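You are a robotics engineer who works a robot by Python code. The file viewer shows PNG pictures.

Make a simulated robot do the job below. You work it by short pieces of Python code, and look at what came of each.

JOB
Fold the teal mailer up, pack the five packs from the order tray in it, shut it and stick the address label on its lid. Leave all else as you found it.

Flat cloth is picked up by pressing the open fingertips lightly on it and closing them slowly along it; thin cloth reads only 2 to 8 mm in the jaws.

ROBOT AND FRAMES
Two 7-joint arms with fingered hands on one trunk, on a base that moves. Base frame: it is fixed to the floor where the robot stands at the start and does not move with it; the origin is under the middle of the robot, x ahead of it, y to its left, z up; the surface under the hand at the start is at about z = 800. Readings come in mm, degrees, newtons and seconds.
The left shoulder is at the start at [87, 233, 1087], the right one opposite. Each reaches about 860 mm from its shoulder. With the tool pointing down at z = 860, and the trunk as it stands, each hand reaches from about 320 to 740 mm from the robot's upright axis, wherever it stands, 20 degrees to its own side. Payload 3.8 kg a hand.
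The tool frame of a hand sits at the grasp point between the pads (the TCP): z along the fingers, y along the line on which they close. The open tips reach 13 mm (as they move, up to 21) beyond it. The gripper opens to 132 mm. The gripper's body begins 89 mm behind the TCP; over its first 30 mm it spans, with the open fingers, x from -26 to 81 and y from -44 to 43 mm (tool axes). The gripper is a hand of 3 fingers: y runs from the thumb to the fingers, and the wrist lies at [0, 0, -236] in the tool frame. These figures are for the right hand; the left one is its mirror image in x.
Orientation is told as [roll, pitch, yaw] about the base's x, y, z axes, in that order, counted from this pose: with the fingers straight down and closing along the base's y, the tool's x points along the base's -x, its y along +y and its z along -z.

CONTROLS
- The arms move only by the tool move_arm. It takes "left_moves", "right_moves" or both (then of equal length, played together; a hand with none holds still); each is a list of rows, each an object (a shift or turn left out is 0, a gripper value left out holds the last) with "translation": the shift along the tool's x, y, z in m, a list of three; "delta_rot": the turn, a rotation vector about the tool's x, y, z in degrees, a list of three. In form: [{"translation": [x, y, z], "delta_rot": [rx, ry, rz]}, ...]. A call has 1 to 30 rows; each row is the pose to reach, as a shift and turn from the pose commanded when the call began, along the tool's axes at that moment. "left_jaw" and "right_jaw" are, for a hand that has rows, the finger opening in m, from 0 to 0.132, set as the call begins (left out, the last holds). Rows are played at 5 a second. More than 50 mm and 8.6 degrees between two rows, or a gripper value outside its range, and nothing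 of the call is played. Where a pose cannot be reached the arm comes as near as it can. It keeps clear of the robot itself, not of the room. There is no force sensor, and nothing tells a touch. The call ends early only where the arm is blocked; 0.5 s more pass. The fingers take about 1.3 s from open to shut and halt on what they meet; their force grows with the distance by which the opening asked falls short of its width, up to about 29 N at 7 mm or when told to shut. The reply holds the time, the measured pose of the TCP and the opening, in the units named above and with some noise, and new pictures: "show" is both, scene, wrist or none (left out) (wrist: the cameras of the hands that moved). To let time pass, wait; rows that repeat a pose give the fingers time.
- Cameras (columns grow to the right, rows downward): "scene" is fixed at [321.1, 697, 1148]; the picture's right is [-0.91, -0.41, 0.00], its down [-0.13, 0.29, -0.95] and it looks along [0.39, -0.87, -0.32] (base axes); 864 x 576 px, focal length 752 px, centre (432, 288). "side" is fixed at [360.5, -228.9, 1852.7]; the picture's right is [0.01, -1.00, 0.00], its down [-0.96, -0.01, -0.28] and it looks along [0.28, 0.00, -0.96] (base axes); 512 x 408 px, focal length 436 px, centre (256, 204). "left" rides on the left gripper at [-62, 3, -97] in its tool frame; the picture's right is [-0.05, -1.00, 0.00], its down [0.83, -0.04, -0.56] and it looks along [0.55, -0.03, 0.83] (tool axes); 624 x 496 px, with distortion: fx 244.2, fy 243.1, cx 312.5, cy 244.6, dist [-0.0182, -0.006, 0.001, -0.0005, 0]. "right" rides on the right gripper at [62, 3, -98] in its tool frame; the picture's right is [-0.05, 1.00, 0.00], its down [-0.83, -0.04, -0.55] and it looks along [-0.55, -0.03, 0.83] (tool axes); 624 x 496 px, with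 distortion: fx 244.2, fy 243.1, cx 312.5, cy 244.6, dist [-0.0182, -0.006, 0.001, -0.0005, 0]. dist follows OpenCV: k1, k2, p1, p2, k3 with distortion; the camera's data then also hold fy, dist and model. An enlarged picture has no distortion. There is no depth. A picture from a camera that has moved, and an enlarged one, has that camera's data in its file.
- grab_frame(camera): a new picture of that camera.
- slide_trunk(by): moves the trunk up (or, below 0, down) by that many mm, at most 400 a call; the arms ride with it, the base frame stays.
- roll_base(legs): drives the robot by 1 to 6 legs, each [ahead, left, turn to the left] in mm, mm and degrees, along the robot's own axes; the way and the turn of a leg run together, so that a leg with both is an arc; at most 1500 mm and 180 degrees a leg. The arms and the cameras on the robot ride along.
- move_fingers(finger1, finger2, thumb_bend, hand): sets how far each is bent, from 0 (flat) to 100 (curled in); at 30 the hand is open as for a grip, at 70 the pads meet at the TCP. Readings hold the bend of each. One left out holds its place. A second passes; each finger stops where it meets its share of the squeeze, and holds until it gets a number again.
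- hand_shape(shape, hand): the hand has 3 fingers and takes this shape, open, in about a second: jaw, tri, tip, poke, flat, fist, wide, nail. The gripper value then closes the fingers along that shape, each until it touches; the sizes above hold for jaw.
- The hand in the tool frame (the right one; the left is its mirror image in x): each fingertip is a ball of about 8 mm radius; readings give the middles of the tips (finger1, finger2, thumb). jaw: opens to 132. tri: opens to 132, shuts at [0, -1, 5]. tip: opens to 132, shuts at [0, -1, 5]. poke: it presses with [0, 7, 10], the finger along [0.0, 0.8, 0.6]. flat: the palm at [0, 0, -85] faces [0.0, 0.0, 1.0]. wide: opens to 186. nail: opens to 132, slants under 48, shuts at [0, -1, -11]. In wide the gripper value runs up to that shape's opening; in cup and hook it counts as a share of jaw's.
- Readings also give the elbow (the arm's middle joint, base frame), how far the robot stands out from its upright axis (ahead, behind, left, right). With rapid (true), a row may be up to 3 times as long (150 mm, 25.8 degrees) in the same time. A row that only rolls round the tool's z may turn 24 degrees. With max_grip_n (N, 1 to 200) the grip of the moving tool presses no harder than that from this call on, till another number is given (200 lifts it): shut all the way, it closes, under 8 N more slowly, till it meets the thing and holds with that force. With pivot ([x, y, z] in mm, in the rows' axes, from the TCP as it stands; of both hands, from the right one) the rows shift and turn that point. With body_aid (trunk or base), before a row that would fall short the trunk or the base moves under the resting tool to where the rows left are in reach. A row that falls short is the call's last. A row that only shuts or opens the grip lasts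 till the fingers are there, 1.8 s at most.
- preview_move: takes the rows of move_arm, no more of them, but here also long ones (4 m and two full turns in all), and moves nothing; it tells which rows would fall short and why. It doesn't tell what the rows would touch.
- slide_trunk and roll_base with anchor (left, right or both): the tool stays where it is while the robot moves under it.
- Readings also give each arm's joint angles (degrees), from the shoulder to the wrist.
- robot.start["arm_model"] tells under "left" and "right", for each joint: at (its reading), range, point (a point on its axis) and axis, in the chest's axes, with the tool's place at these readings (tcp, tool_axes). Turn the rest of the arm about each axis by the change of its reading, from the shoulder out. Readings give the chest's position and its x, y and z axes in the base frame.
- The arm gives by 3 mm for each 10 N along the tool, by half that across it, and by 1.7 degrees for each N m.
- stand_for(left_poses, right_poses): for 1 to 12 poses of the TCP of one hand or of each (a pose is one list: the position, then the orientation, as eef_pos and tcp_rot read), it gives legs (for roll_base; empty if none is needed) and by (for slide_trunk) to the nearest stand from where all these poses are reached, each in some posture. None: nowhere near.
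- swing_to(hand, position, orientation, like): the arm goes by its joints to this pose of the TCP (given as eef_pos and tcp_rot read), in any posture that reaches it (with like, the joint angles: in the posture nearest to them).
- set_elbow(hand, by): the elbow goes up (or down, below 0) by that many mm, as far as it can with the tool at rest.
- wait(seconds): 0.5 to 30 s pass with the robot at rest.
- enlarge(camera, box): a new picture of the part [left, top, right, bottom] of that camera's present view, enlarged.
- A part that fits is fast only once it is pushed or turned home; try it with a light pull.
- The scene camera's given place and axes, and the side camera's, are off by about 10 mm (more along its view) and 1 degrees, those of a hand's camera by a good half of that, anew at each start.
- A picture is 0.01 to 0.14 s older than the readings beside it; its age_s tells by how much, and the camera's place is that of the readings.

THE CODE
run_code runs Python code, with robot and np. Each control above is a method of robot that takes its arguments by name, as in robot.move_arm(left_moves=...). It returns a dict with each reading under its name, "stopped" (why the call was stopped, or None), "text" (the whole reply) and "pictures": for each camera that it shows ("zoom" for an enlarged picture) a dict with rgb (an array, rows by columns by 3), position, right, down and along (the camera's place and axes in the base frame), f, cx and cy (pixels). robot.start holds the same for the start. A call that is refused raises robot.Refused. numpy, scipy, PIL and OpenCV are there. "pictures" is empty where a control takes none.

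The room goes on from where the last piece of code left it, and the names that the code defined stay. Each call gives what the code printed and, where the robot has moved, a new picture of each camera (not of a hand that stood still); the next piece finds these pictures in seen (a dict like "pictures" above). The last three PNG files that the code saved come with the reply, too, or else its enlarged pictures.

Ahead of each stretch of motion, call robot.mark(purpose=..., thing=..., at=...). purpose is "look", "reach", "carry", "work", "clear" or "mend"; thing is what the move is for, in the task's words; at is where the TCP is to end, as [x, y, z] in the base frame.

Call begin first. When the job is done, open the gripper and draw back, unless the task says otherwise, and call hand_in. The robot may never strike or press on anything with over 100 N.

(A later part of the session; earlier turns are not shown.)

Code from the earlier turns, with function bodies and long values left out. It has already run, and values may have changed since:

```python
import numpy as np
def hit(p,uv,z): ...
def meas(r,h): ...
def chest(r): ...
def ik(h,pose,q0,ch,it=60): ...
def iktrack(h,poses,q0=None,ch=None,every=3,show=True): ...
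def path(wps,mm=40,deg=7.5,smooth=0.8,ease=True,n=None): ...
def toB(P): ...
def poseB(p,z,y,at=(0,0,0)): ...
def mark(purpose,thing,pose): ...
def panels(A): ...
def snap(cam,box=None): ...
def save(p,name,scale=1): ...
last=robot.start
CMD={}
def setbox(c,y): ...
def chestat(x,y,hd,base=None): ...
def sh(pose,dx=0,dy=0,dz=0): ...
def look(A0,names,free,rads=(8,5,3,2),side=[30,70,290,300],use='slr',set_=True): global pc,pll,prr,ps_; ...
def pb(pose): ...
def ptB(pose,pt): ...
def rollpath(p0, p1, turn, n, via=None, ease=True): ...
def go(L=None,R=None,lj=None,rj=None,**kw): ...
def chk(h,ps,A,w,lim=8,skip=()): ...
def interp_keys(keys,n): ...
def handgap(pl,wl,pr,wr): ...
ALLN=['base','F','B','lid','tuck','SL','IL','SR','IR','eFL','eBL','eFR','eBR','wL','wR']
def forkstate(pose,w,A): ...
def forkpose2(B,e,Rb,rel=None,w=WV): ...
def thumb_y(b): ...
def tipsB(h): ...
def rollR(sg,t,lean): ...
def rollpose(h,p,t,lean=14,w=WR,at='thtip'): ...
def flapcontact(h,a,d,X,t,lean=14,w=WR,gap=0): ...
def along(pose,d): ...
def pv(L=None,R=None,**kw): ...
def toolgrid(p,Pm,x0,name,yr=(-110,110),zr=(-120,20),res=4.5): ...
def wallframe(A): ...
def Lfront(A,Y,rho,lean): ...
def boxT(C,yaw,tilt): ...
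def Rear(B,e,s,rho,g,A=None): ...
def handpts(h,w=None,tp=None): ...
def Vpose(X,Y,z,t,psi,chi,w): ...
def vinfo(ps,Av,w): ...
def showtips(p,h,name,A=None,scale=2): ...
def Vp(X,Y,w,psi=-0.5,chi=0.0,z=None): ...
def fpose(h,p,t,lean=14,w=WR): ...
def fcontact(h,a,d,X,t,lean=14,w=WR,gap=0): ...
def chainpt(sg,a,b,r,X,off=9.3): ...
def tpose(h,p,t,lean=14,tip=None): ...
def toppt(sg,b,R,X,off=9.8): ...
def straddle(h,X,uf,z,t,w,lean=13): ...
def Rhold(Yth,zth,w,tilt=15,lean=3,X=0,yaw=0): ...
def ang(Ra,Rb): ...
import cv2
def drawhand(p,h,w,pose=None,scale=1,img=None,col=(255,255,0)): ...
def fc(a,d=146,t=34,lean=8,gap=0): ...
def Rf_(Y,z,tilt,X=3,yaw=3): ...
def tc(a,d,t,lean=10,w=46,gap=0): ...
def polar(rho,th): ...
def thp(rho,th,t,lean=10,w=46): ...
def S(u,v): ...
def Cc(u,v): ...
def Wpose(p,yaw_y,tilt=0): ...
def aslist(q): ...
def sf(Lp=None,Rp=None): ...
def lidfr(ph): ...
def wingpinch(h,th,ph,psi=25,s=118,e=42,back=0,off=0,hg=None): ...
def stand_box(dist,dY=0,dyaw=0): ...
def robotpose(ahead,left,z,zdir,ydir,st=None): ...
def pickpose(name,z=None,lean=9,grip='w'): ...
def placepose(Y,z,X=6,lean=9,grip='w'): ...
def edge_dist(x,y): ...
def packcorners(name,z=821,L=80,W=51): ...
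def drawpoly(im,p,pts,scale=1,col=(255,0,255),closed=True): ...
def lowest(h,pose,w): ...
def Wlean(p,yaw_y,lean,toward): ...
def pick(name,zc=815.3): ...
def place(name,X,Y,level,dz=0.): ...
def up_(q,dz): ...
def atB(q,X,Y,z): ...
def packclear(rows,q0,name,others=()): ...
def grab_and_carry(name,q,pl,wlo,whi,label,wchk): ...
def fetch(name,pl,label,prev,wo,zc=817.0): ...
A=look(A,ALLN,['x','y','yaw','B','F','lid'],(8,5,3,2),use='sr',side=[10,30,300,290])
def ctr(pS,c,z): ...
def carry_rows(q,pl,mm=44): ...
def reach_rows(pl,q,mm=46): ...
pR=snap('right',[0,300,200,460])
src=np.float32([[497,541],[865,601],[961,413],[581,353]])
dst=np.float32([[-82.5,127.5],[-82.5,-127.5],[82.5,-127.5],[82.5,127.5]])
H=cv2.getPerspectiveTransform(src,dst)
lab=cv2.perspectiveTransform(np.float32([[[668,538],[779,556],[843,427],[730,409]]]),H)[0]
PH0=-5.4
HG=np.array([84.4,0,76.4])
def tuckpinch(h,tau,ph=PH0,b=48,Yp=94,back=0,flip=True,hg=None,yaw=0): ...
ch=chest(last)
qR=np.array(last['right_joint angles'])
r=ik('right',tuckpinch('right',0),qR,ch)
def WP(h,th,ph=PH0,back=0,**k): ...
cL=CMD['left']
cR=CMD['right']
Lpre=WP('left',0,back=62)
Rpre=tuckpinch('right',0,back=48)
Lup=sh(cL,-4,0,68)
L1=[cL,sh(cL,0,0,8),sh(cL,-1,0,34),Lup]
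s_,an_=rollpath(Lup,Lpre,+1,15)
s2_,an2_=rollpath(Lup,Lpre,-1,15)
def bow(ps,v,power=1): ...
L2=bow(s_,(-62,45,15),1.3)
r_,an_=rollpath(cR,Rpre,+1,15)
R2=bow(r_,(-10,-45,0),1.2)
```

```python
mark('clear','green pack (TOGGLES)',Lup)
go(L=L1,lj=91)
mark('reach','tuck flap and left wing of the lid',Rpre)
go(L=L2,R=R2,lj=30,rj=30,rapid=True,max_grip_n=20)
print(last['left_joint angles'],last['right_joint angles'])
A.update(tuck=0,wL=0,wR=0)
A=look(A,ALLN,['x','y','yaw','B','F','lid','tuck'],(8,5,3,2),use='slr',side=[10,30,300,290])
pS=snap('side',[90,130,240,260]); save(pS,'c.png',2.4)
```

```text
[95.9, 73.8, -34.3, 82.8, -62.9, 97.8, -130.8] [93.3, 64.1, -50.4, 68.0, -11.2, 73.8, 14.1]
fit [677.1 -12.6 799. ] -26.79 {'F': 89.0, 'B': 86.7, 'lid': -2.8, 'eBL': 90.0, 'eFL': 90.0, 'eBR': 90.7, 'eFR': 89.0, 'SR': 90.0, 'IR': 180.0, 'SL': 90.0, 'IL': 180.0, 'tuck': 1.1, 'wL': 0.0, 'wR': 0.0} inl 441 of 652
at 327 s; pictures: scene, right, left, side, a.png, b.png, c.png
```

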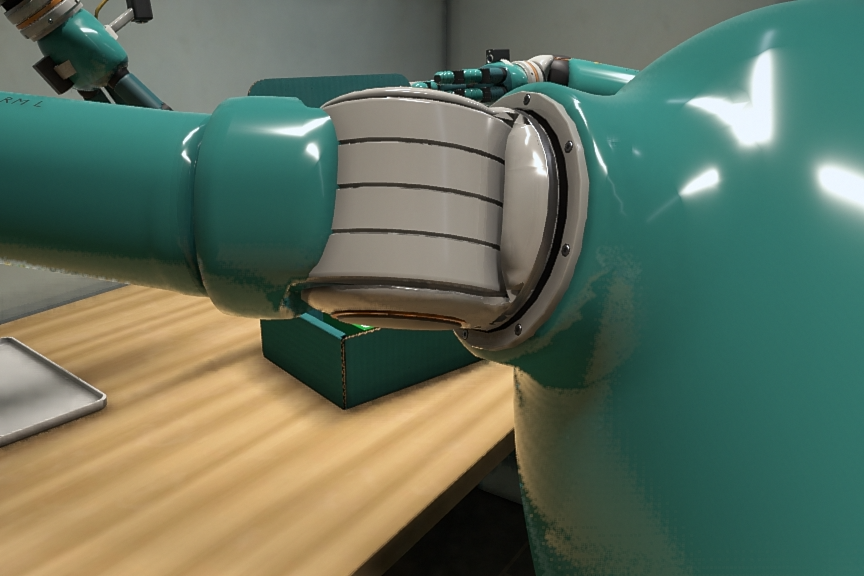

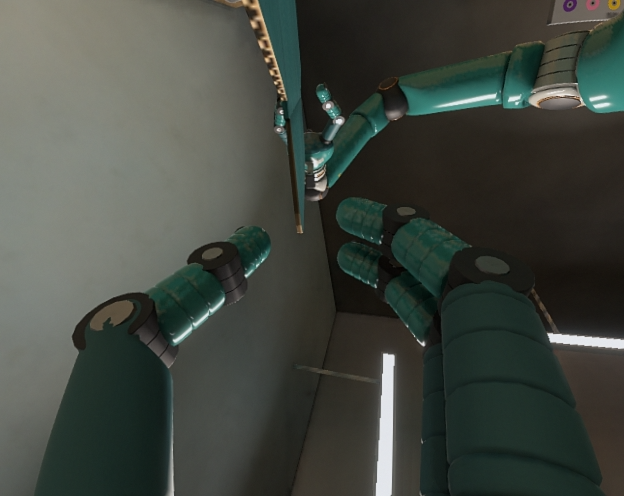

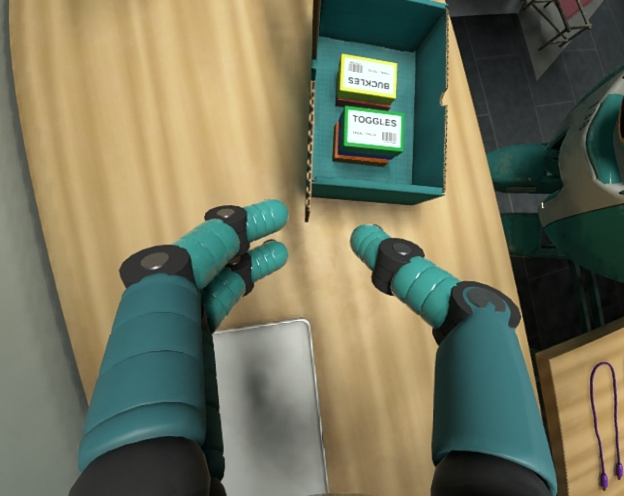

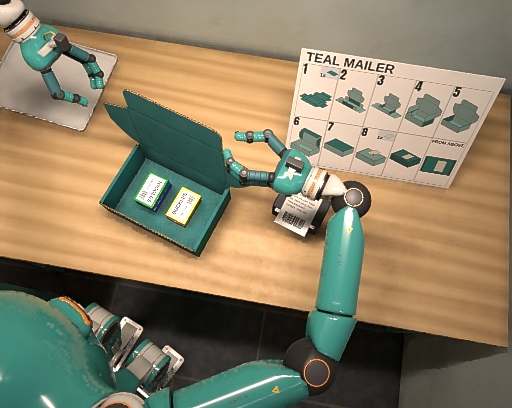

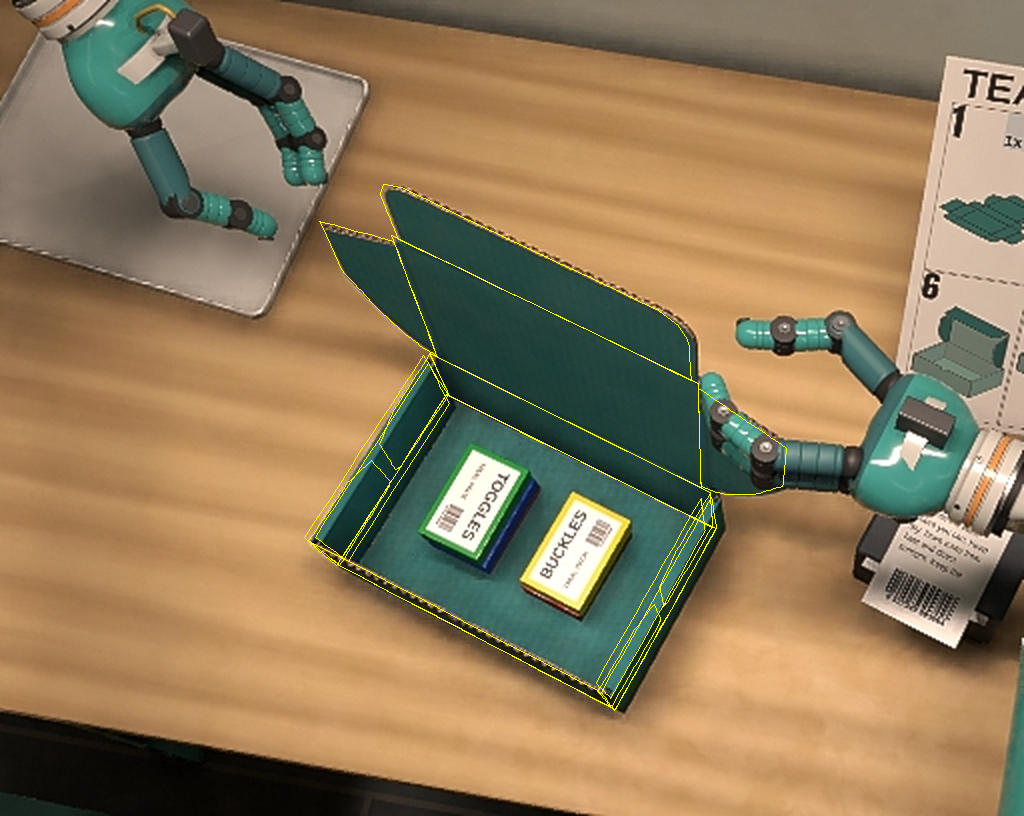

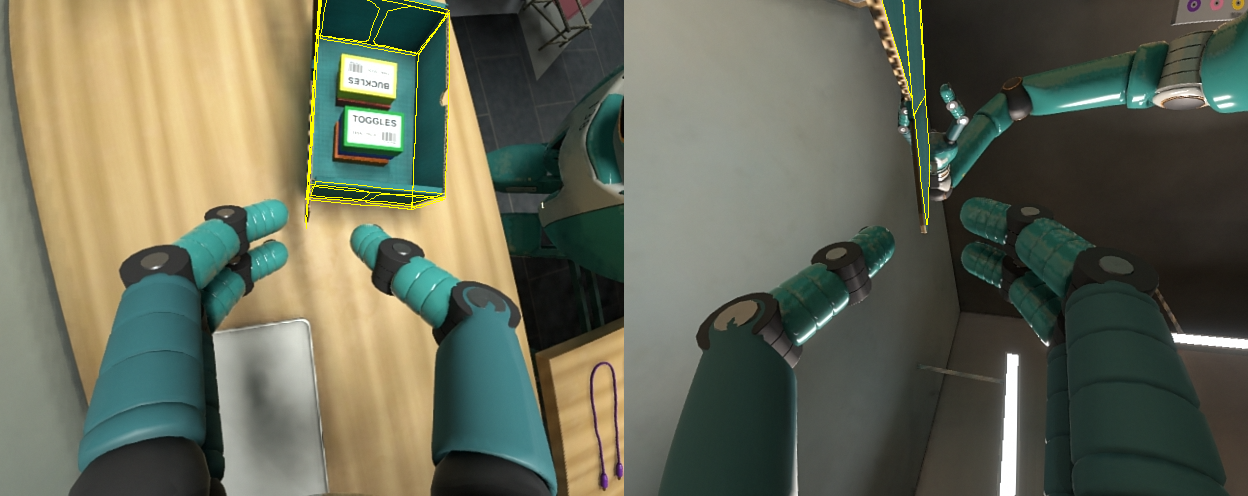

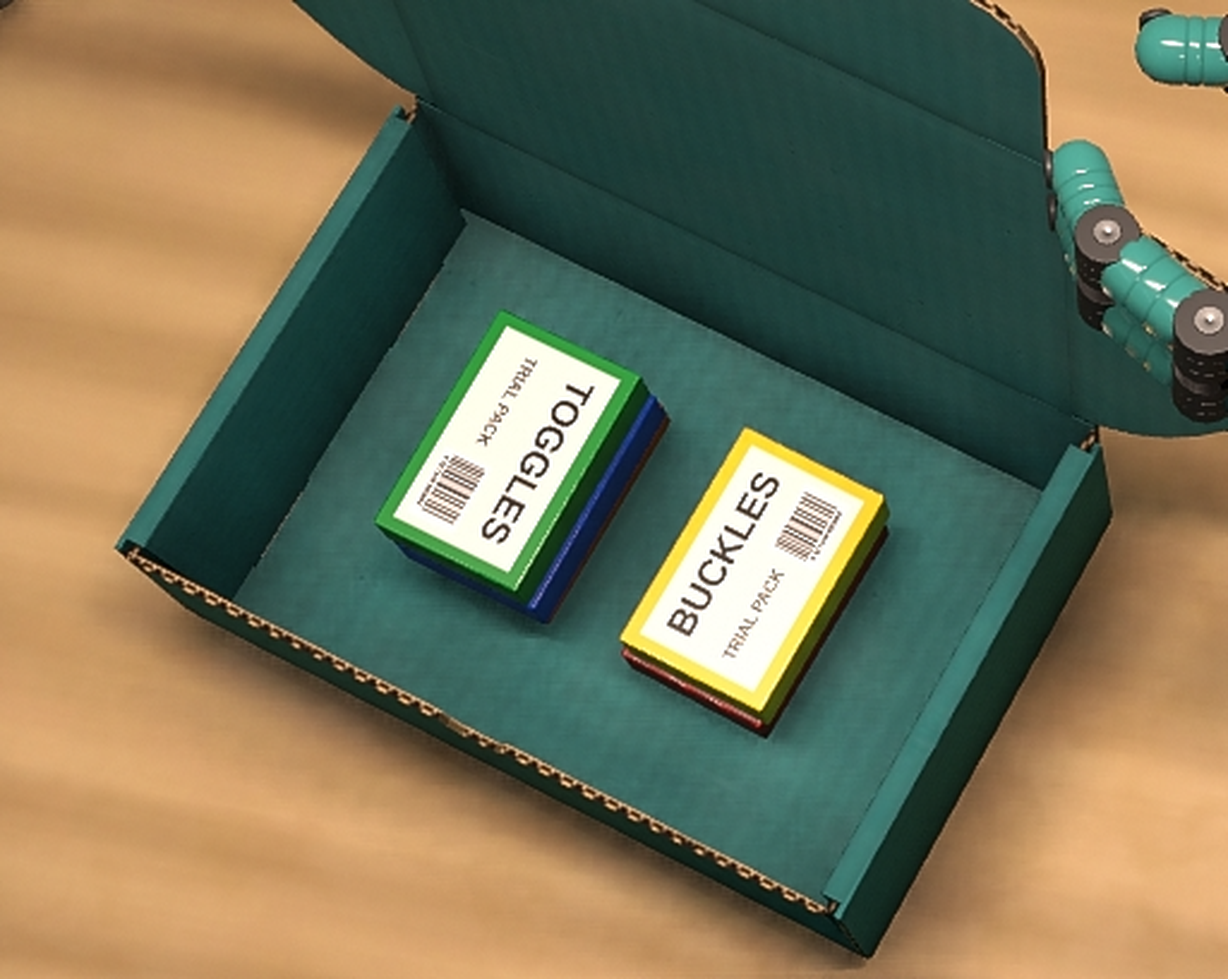

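```python
def H_(u,v,z,sc=2.4,p=None): return hit(p or pS,((u+.5)/sc-.5,(v+.5)/sc-.5),799+z)
pts={'Lo_b':(399,105,78),'Lo_f':(116,548,78),'Li_b':(409,126,79),'Li_f':(137,543,79),'Ro_b':(1103,449,78),'Ro_f':(842,916,78),'Ri_b':(1072,447,79),'Ri_f':(824,897,79),
'Rb_b':(1113,516,0),'Rb_f':(873,958,0),'hL':(417,98,77),'hR':(1075,415,77),'Fl':(130,553,77),'Fr':(829,911,77),'flBL':(463,208,3)}
W={k:H_(*v) for k,v in pts.items()}
d=(W['Lo_b']-W['Lo_f'])+(W['Ro_b']-W['Ro_f']); y1=np.degrees(np.arctan2(d[1],d[0]))
d=(W['Lo_b']-W['Ro_b'])+(W['Lo_f']-W['Ro_f']); y2=np.degrees(np.arctan2(d[1],d[0]))-90
c=(W['Lo_b']+W['Lo_f']+W['Ro_b']+W['Ro_f'])/4; print(y1,y2,c)
setbox(np.array([c[0],c[1],799.]),(y1+2*y2)/3)
for k in W: print(k,np.round(toB(W[k]),1))
pb1=snap('side',[130,135,150,155]); save(pb1,'a.png',1.5)
pb2=snap('side',[218,175,238,200]); save(pb2,'b.png',1.5)
```

```text
-26.47636247267906 -26.353536285854887 [674.43 -18.47 877.  ]
Lo_b [ 83.2 127.6  78. ]
Lo_f [-83.4 127.4  78. ]
Li_b [ 78.1 120.5  79. ]
Li_f [-79.2 122.1  79. ]
Ro_b [  82.7 -127.9   78. ]
Ro_f [ -82.5 -127.2   78. ]
Ri_b [  78.6 -119.2   79. ]
Ri_f [ -80.  -119.8   79. ]
Rb_b [  84.9 -126.1    0. ]
Rb_f [ -81.5 -126.8    0. ]
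hL [ 88.2 124.2  77. ]
hR [  88.9 -114.6   77. ]
Fl [-82.7 123.2  77. ]
Fr [ -82.8 -122.8   77. ]
flBL [ 81.1 123.    3. ]
at 327 s; pictures: a.png, b.png
```

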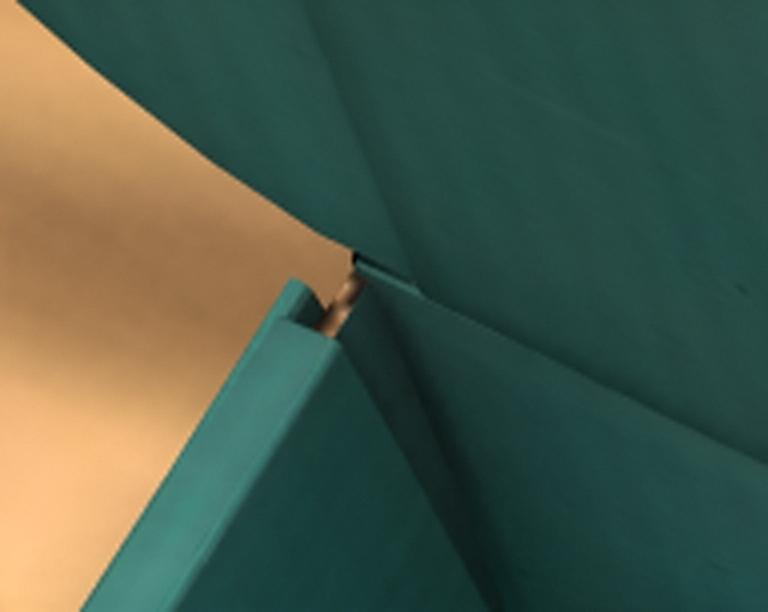

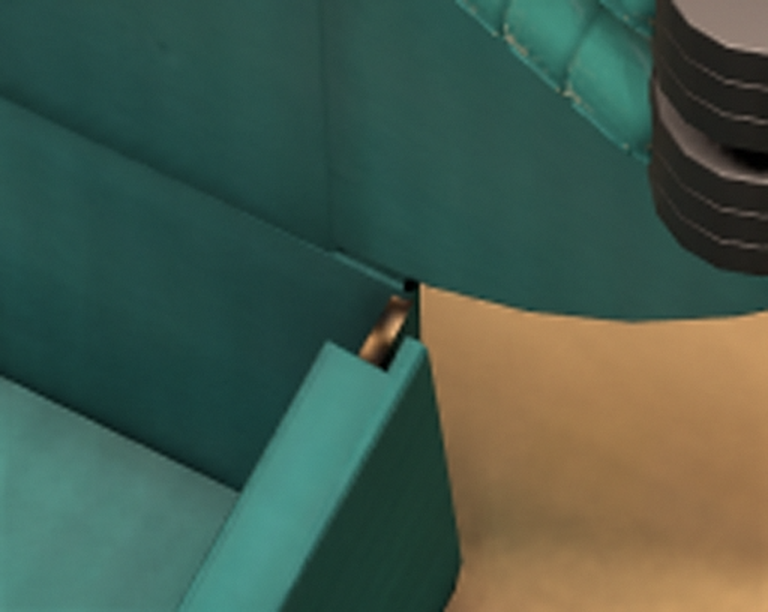

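```python
A.update(B=85.5,lid=0,tuck=0,F=89)
A=look(A,ALLN,['B','lid','tuck'],(6,4,3,2),use='slr',side=[10,30,300,290])
pn=panels(A); print(np.round(pn['lid'],1).tolist(),np.round(pn['tuck'][2:4],1).tolist())
print(pb(meas(last,'right')),pb(meas(last,'left')))
```

```text
fit [674.4 -18.5 799. ] -26.39 {'F': 89.0, 'B': 86.9, 'lid': -2.9, 'eBL': 90.0, 'eFL': 90.0, 'eBR': 90.7, 'eFR': 89.0, 'SR': 90.0, 'IR': 180.0, 'SL': 90.0, 'IL': 180.0, 'tuck': 1.3, 'wL': 0.0, 'wR': 0.0} inl 440 of 606
[[86.1, -115.5, 76.9], [102.8, -115.5, 236.0], [102.8, 115.5, 236.0], [86.1, 115.5, 76.9]] [[108.0, -104.0, 299.3], [108.5, -89.0, 305.8]]
P[ 103.9 -141.7  283.6] x[-0.09 -0.   -1.  ] y[-1.   -0.    0.09] z[-0.  1. -0.] P[ 96.4 200.5 237.8] x[-0.05  0.82 -0.57] y[ 1.    0.   -0.09] z[-0.07 -0.57 -0.82]
at 327 s; pictures: a.png, b.png
```

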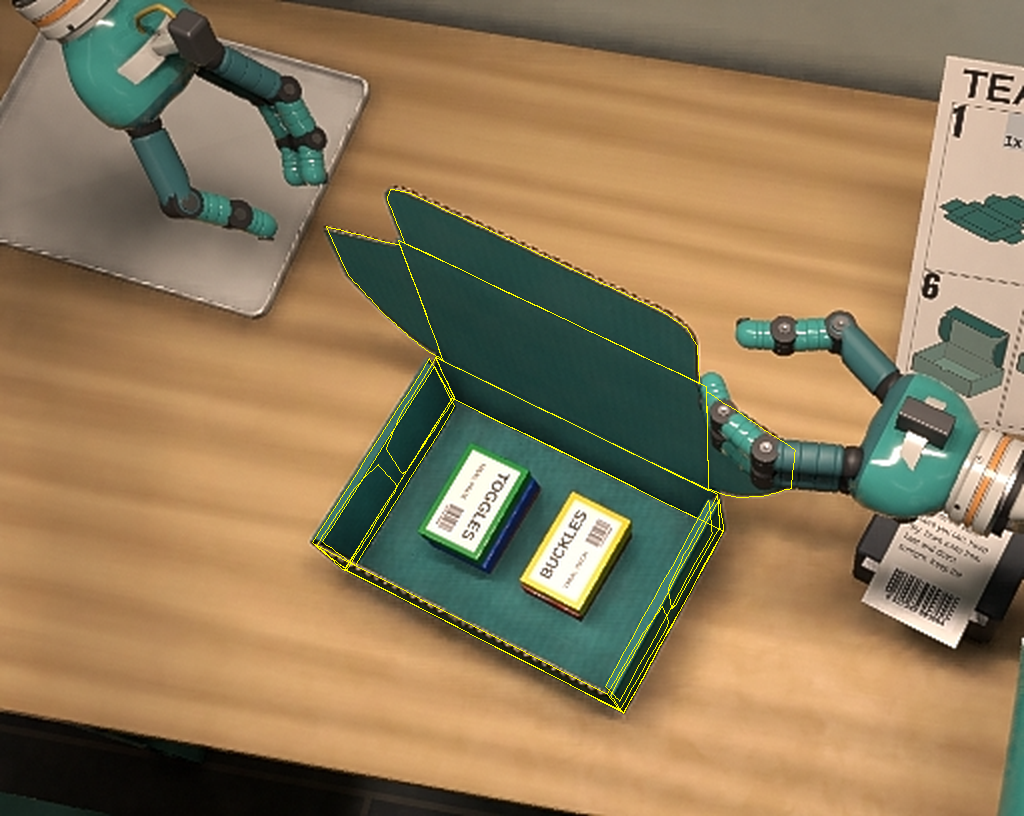

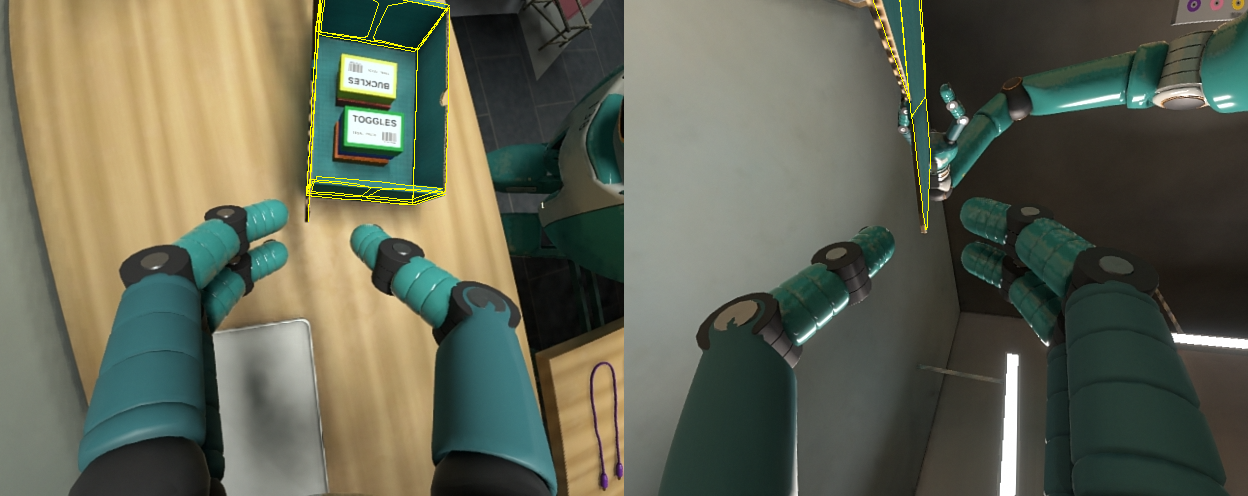

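```python
PH0=-6.0; HG=np.array([86.3,0,76.8])
def TP(t,back=0): return tuckpinch('right',t,PH0,48,94,back,True,HG)
rows_=path([CMD['right'],TP(0,26),TP(0)],n=4)
print(chk('right',rows_,A,30,12))
mark('reach','tuck flap of the lid',TP(0))
go(R=rows_)
go(R=[CMD['right']],rj=0,max_grip_n=20)
print(last['right_grip_width'],last['right_fingertips'],pb(meas(last,'right')))
```

```text
{'tuck': (11.2, 3), 'wR': (8.2, 3)}
0.0 [[12.5, 7.1, 5.2], [-11.9, 6.9, 5.7], [-0.3, -8.5, 4.2]] P[107.2 -99.2 285.6] x[-0.1   0.01 -0.99] y[-0.99  0.01  0.1 ] z[0.01 1.   0.  ]
at 330 s; pictures: scene, right, side
```

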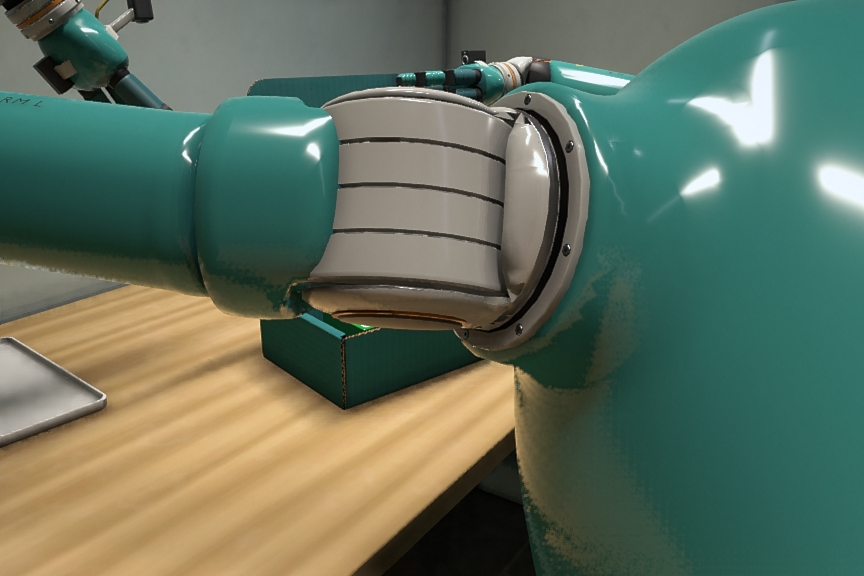

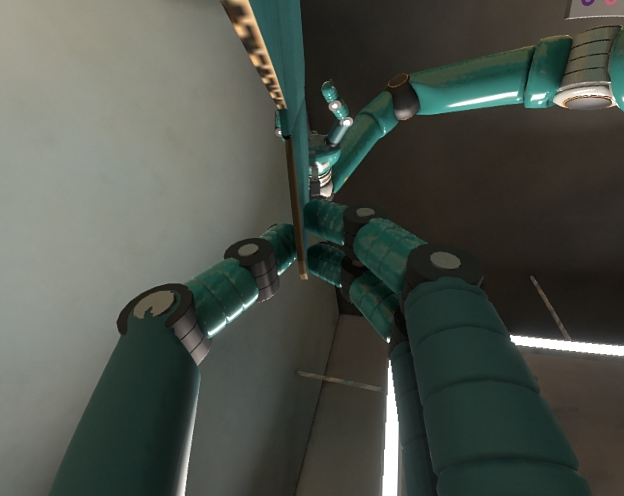

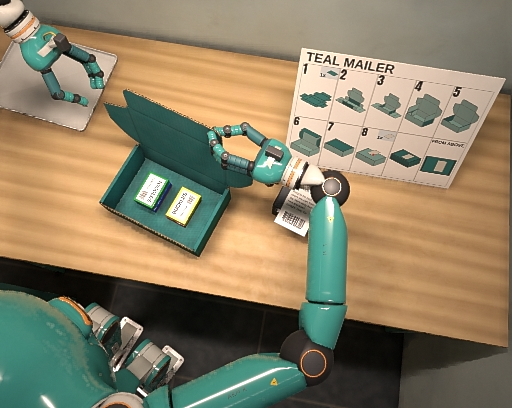

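```python
mark('work','tuck flap of the lid (fold it)',TP(110))
go(R=[TP(t) for t in (4,11,19,27,35,43,50,56)])
print(last['right_grip_width'],pb(meas(last,'right')),pb(CMD['right']))
A.update(tuck=54)
A=look(A,ALLN,['x','y','yaw','B','lid','tuck'],(8,5,3,2),use='slr',side=[10,30,300,290])
```

```text
0.0 P[ 65.2 -99.5 272.9] x[ 0.77  0.01 -0.64] y[-0.64  0.01 -0.77] z[-0.    1.    0.01] P[ 66.3 -98.  266.8] x[ 0.77  0.   -0.64] y[-0.64  0.   -0.77] z[0. 1. 0.]
fit [677.5 -13.5 799. ] -26.6 {'F': 89.0, 'B': 84.8, 'lid': 2.3, 'eBL': 90.0, 'eFL': 90.0, 'eBR': 90.7, 'eFR': 89.0, 'SR': 90.0, 'IR': 180.0, 'SL': 90.0, 'IL': 180.0, 'tuck': 44.3, 'wL': 0.0, 'wR': 0.0} inl 467 of 663
at 332 s; pictures: scene, right, side, a.png, b.png
```

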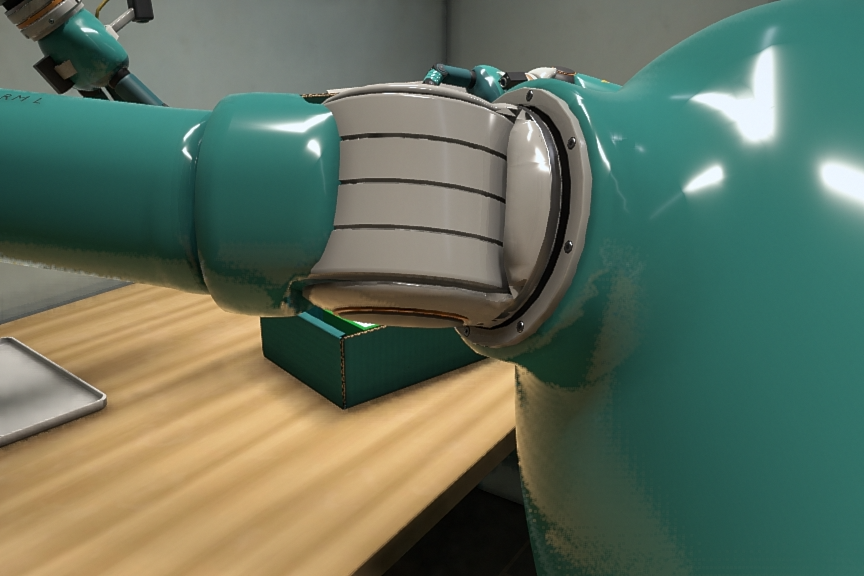

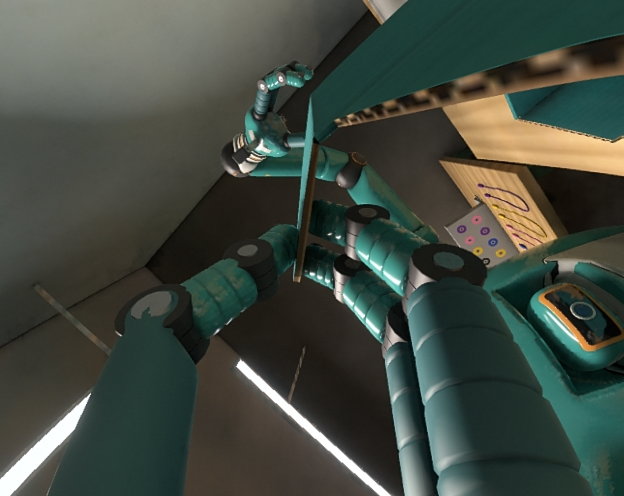

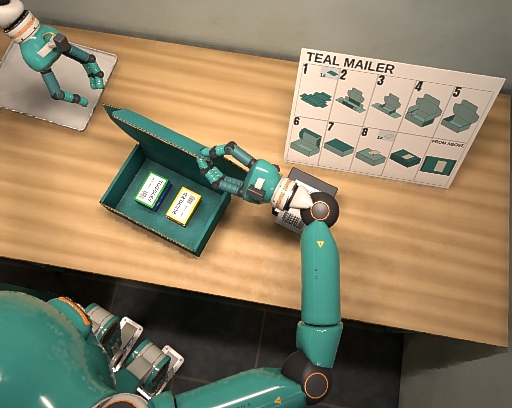

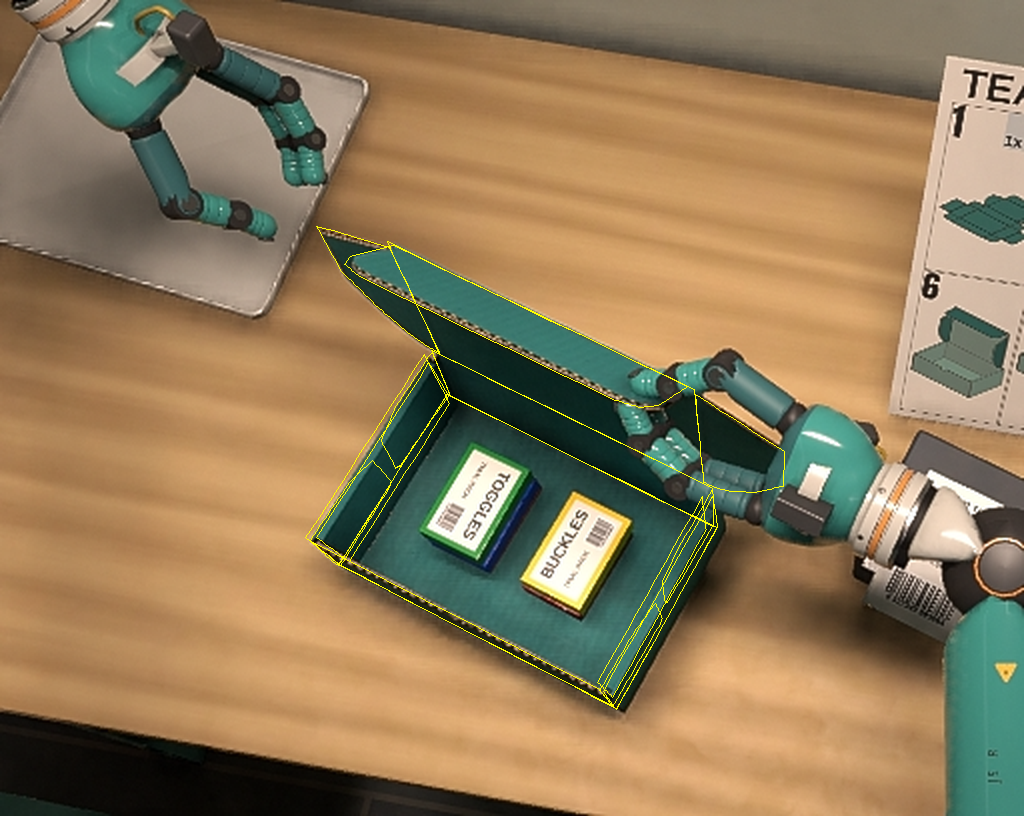

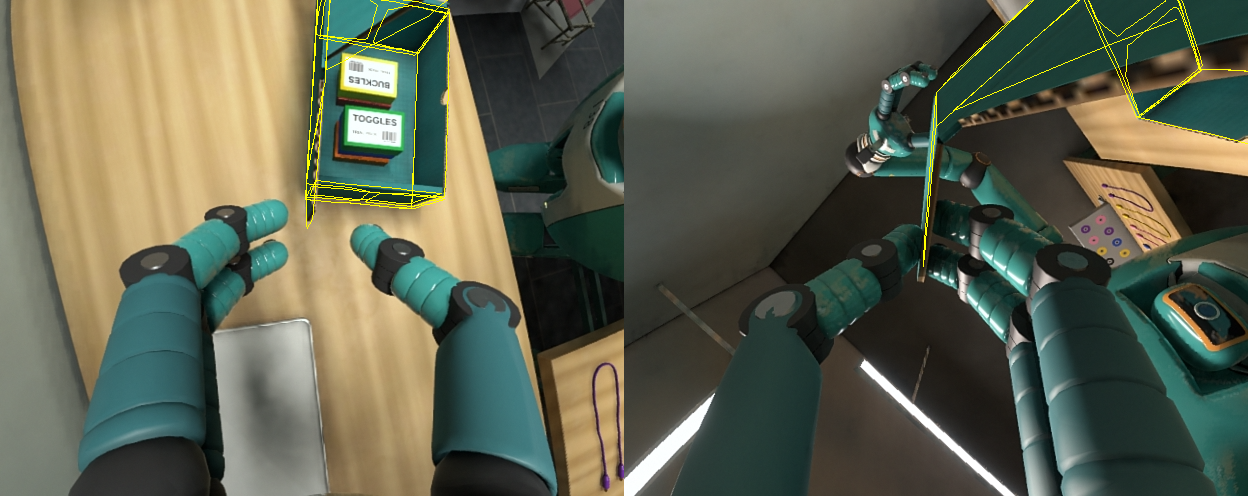

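```python
setbox(np.array([674.4,-18.5,799.]),-26.39)
r_=robot.grab_frame(camera='right'); pp=r_['pictures']['right']
mR=meas(last,'right')
print(np.round(toB(np.array(pp['position'])),1), np.round(ptB(mR,(62,3,-98)),1), np.round(ptB(CMD['right'],(62,3,-98)),1))
print(last['text'][:900])
p=snap('right',[220,70,420,300]); save(p,'a.png',1.6)
A=look(A,ALLN,['B','lid','tuck'],(6,4,3,2),use='slr',side=[10,30,300,290]); save(p,'c.png',1.6)
pn=panels(A); print(np.round(pn['lid'],1).tolist(),np.round(pn['tuck'][2:4],1).tolist())
```

```text
[ 110.5 -195.9  229.9] [ 111.3 -197.   230.1] [ 111.8 -196.   224.6]
t: 331.6
left_eef_pos: [849.7, 118.4, 1036.7]
left_tcp_rot: [-6.3, -34.6, -112.5]
left_grip_width: 30.0
left_shape: wide
left_bend: [61.0, 61.0, 61.0]
left_fingertips: [[-11.5, 22.3, 5.3], [12.2, 23.5, 5.0], [0.1, -24.0, 4.3]]
left_joint angles: [95.5, 73.7, -34.4, 82.9, -62.9, 97.5, -130.8]
left_elbow: [783.9, 456.1, 1089.7]
right_eef_pos: [688.6, -136.6, 1071.9]
right_tcp_rot: [-90.7, -39.6, 154.2]
right_grip_width: 0.0
right_shape: jaw
right_bend: [70.0, 72.0, 70.0]
right_fingertips: [[11.6, 8.0, 5.0], [-11.3, 3.6, 5.6], [-0.3, -8.5, 4.2]]
right_joint angles: [81.1, 61.9, -35.6, 84.2, -22.2, 63.6, -34.0]
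right_elbow: [293.1, -320.6, 1000.9]
right joints allow a turn about the tool's z of: [240.0, -160.0]
trunk travel left (down, up): [-371.0, 111.0]
robot x, y, heading: [269.5, 226.4, -33.1]
stands out: [637.0, 280.0, 546.0, 524.0]
chest position: [301.5, 205.8, 1070.2]
chest axes: [[
fit [674.4 -18.5 799. ] -26.39 {'F': 89.0, 'B': 84.0, 'lid': 3.3, 'eBL': 90.0, 'eFL': 90.0, 'eBR': 90.7, 'eFR': 89.0, 'SR': 90.0, 'IR': 180.0, 'SL': 90.0, 'IL': 180.0, 'tuck': 43.8, 'wL': 0.0, 'wR': 0.0} inl 443 of 608
[[89.9, -115.5, 76.6], [97.5, -115.5, 236.4], [97.5, 115.5, 236.4], [89.9, 115.5, 76.6]] [[55.8, -104.0, 284.3], [51.6, -89.0, 289.2]]
at 332 s; pictures: a.png, b.png, c.png
```

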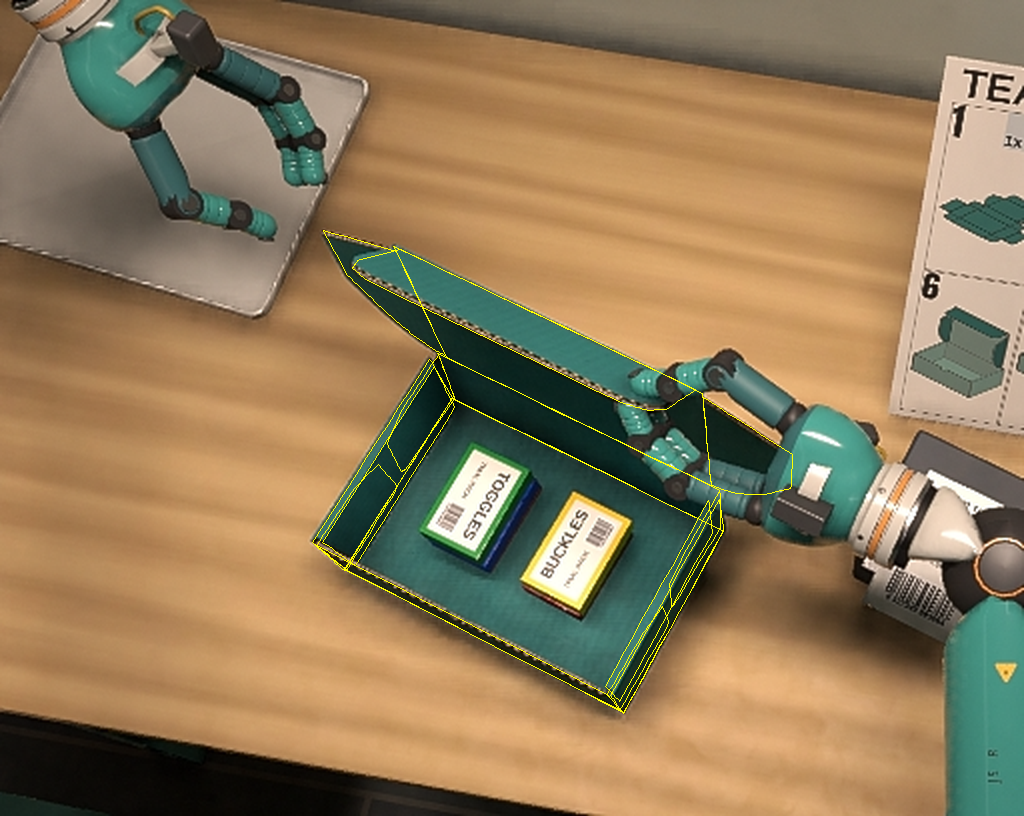

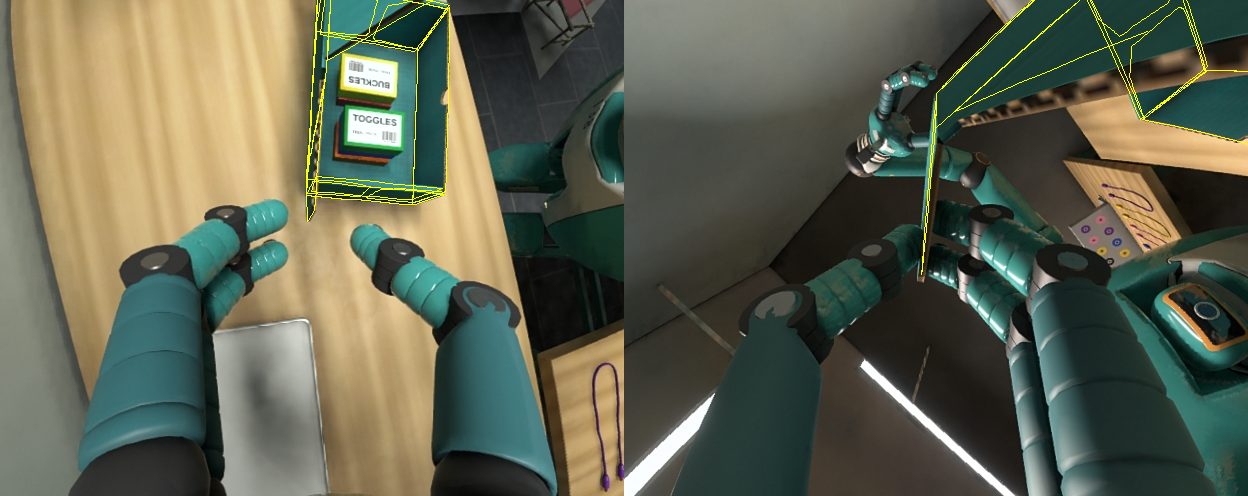

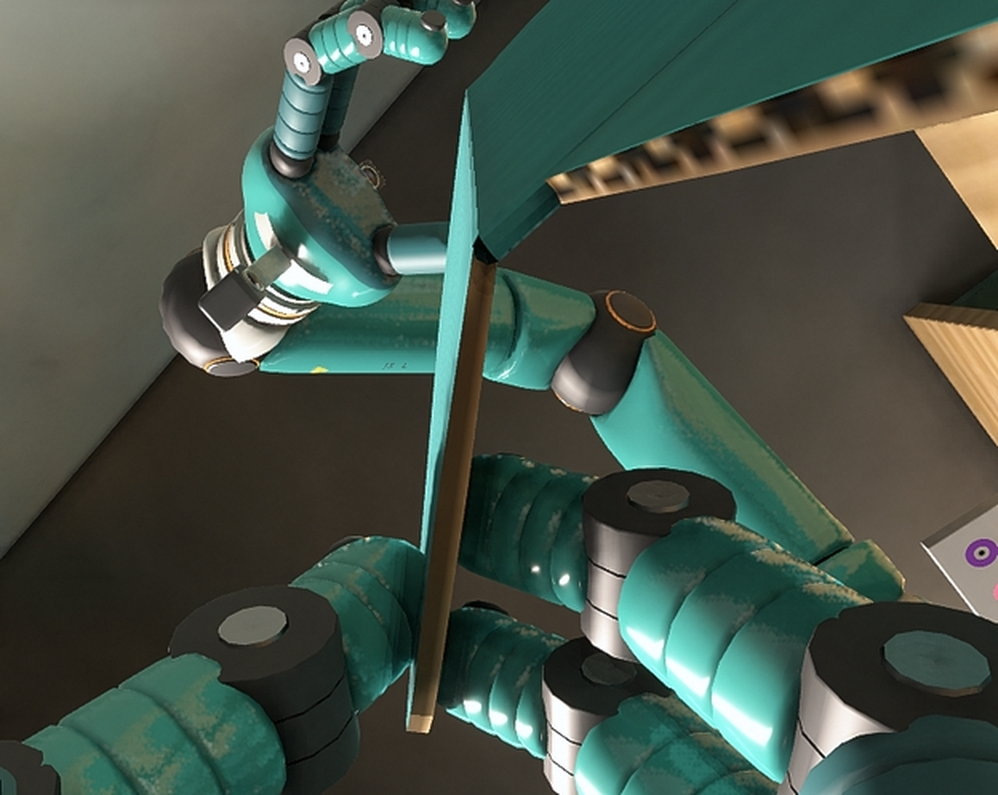

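```python
go(R=[TP(t) for t in (62,70,78,86,94,101,107,110)])
print(last['right_fingertips'],pb(meas(last,'right')),pb(CMD['right']))
A.update(tuck=100)
A=look(A,ALLN,['B','lid','tuck'],(10,8,6,4,3,2),use='slr',side=[10,30,300,290])
```

```text
[[12.2, 7.1, 3.9], [-12.6, 3.7, 4.9], [-0.3, -8.5, 4.2]] P[ 56.  -99.2 227.7] x[0.97 0.   0.25] y[ 0.25  0.   -0.97] z[-0.  1.  0.] P[ 56.5 -98.  224.3] x[ 0.97 -0.    0.24] y[ 0.24  0.   -0.97] z[-0.  1.  0.]
fit [674.4 -18.5 799. ] -26.39 {'F': 89.0, 'B': 85.1, 'lid': -0.7, 'eBL': 90.0, 'eFL': 90.0, 'eBR': 90.7, 'eFR': 89.0, 'SR': 90.0, 'IR': 180.0, 'SL': 90.0, 'IL': 180.0, 'tuck': 98.2, 'wL': 0.0, 'wR': 0.0} inl 414 of 558
at 334 s; pictures: scene, right, side, a.png, b.png
```

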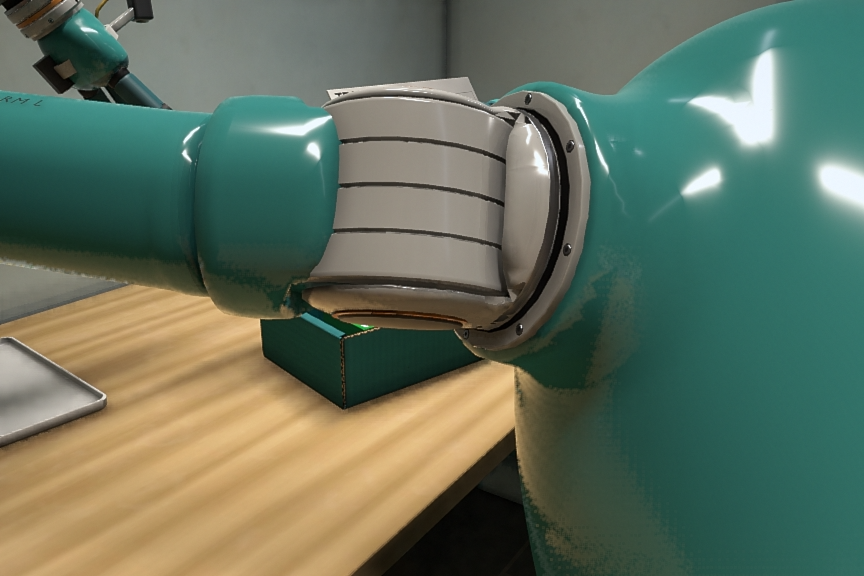

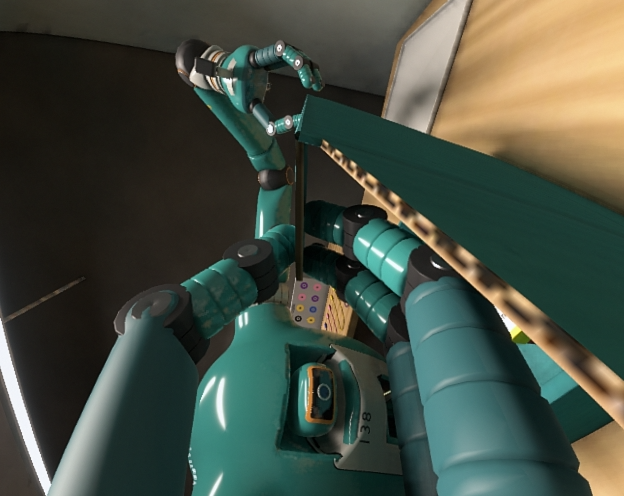

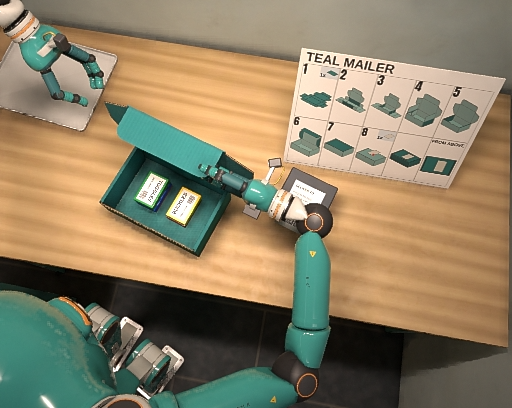

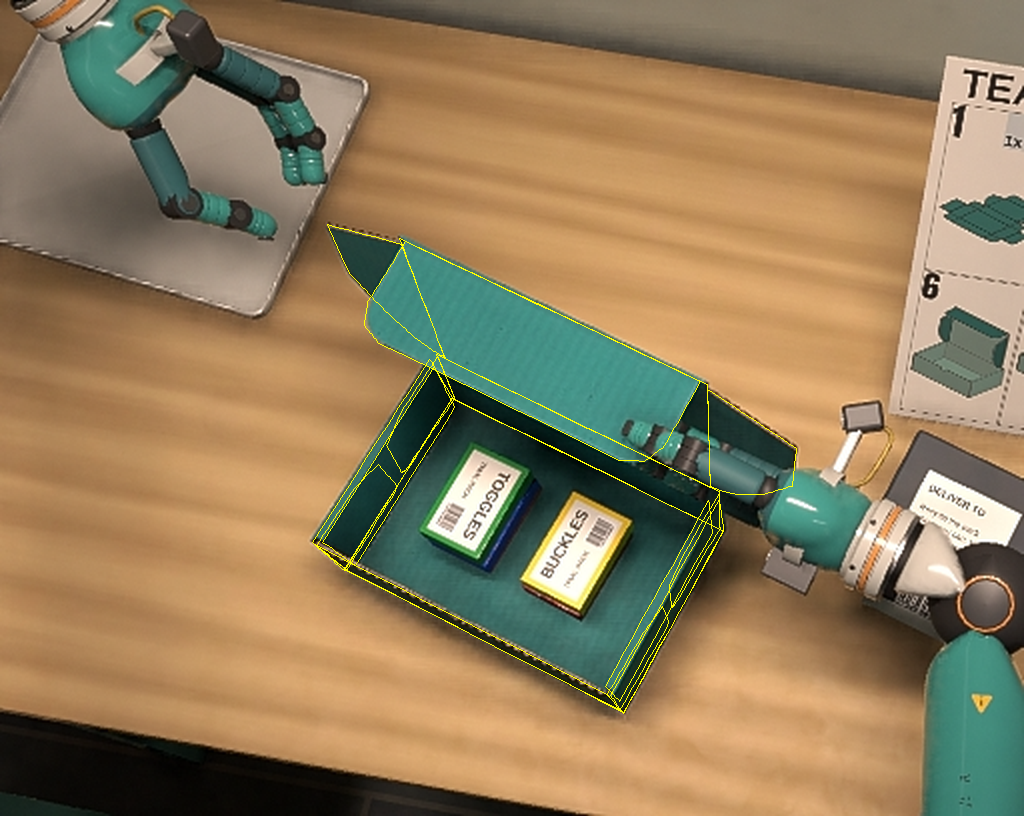

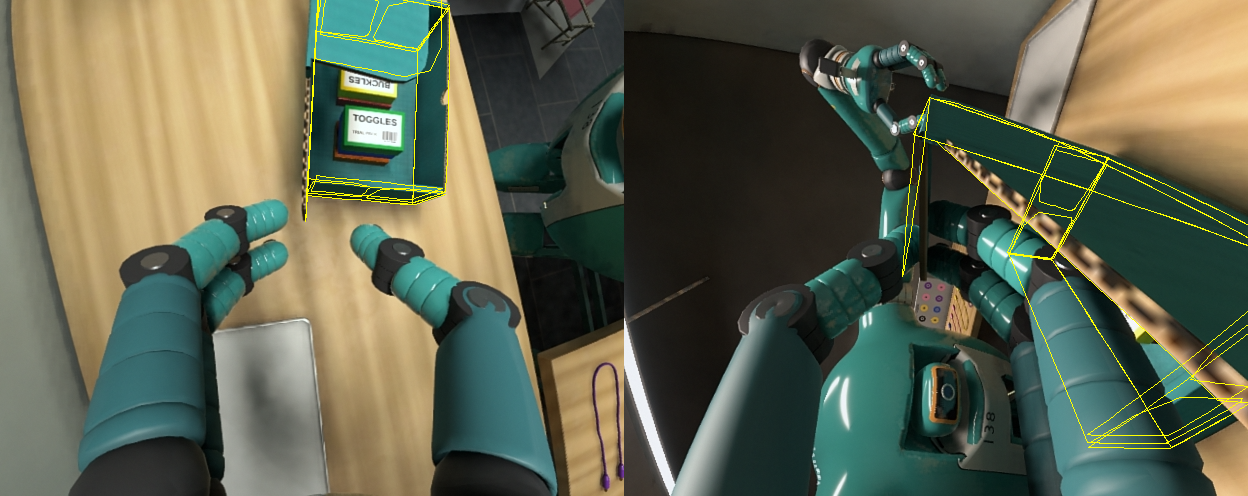

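```python
A.update(B=86.5,lid=-2.5,tuck=53)
def WP(h,th,ph=None,back=0,**k): return wingpinch(h,th,PH0 if ph is None else ph,35,110,45,back=back,**k)
R1=[TP(t) for t in (104,94,82,70,61,56)]
Rpre=WP('right',0,back=62)
Rb=TP(56,42)
r_,an_=rollpath(Rb,Rpre,-1,11); print(an_)
R2=[TP(56,2),TP(56,18)]+[Rb]+bow(r_,(0,-22,22))
for i,q in enumerate(R2): print(i,np.round(toB(q[0])),chk('right',[q],A,30,20))
print(pv(R=R1+R2)); iktrack('right',R1+R2)
```

```text
-124.0
0 [  66. -100.  267.] {'tuck': (11.8, 0), 'wR': (15.6, 0)}
1 [  66. -116.  267.] {'tuck': (11.9, 0)}
2 [  66. -140.  267.] {}
3 [  69. -150.  271.] {}
4 [  71. -160.  275.] {}
5 [  75. -170.  277.] {}
6 [  79. -180.  278.] {}
7 [  83. -188.  277.] {}
8 [  87. -194.  274.] {}
9 [  91. -199.  269.] {}
10 [  95. -201.  263.] {}
11 [  98. -202.  256.] {}
12 [ 101. -201.  248.] {}
13 [ 103. -198.  240.] {}
every row is in reach
r 0 [ 72.  56. -25.  86. -33.  66. -79.] err 0.0 elbow [ 289. -310.  949.] wrist [ 576. -343. 1028.]
r 3 [ 78.  61. -33.  86. -25.  64. -47.] err 0.0 elbow [ 289. -322.  986.] wrist [ 579. -345. 1056.]
r 6 [ 82.  62. -37.  84. -22.  64. -34.] err 0.0 elbow [ 293. -324. 1001.] wrist [ 584. -349. 1066.]
r 9 [ 82.  66. -35.  78. -23.  73. -41.] err 0.0 elbow [ 282. -330. 1015.] wrist [ 566. -395. 1084.]
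r 12 [ 93.  65. -36.  69. -35.  86. -68.] err 0.0 elbow [ 305. -328. 1053.] wrist [ 572. -419. 1151.]
r 15 [ 106.   64.  -47.   60.  -46.   97. -109.] err 0.1 elbow [ 334. -317. 1102.] wrist [ 596. -414. 1208.]
r 18 [ 115.   61.  -58.   57.  -55.  101. -144.] err 0.2 elbow [ 358. -302. 1130.] wrist [ 628. -383. 1231.]
r 19 [ 115.   59.  -58.   57.  -58.  101. -151.] err 0.3 elbow [ 365. -298. 1130.] wrist [ 637. -372. 1232.]
at 334 s; pictures: scene, side
```

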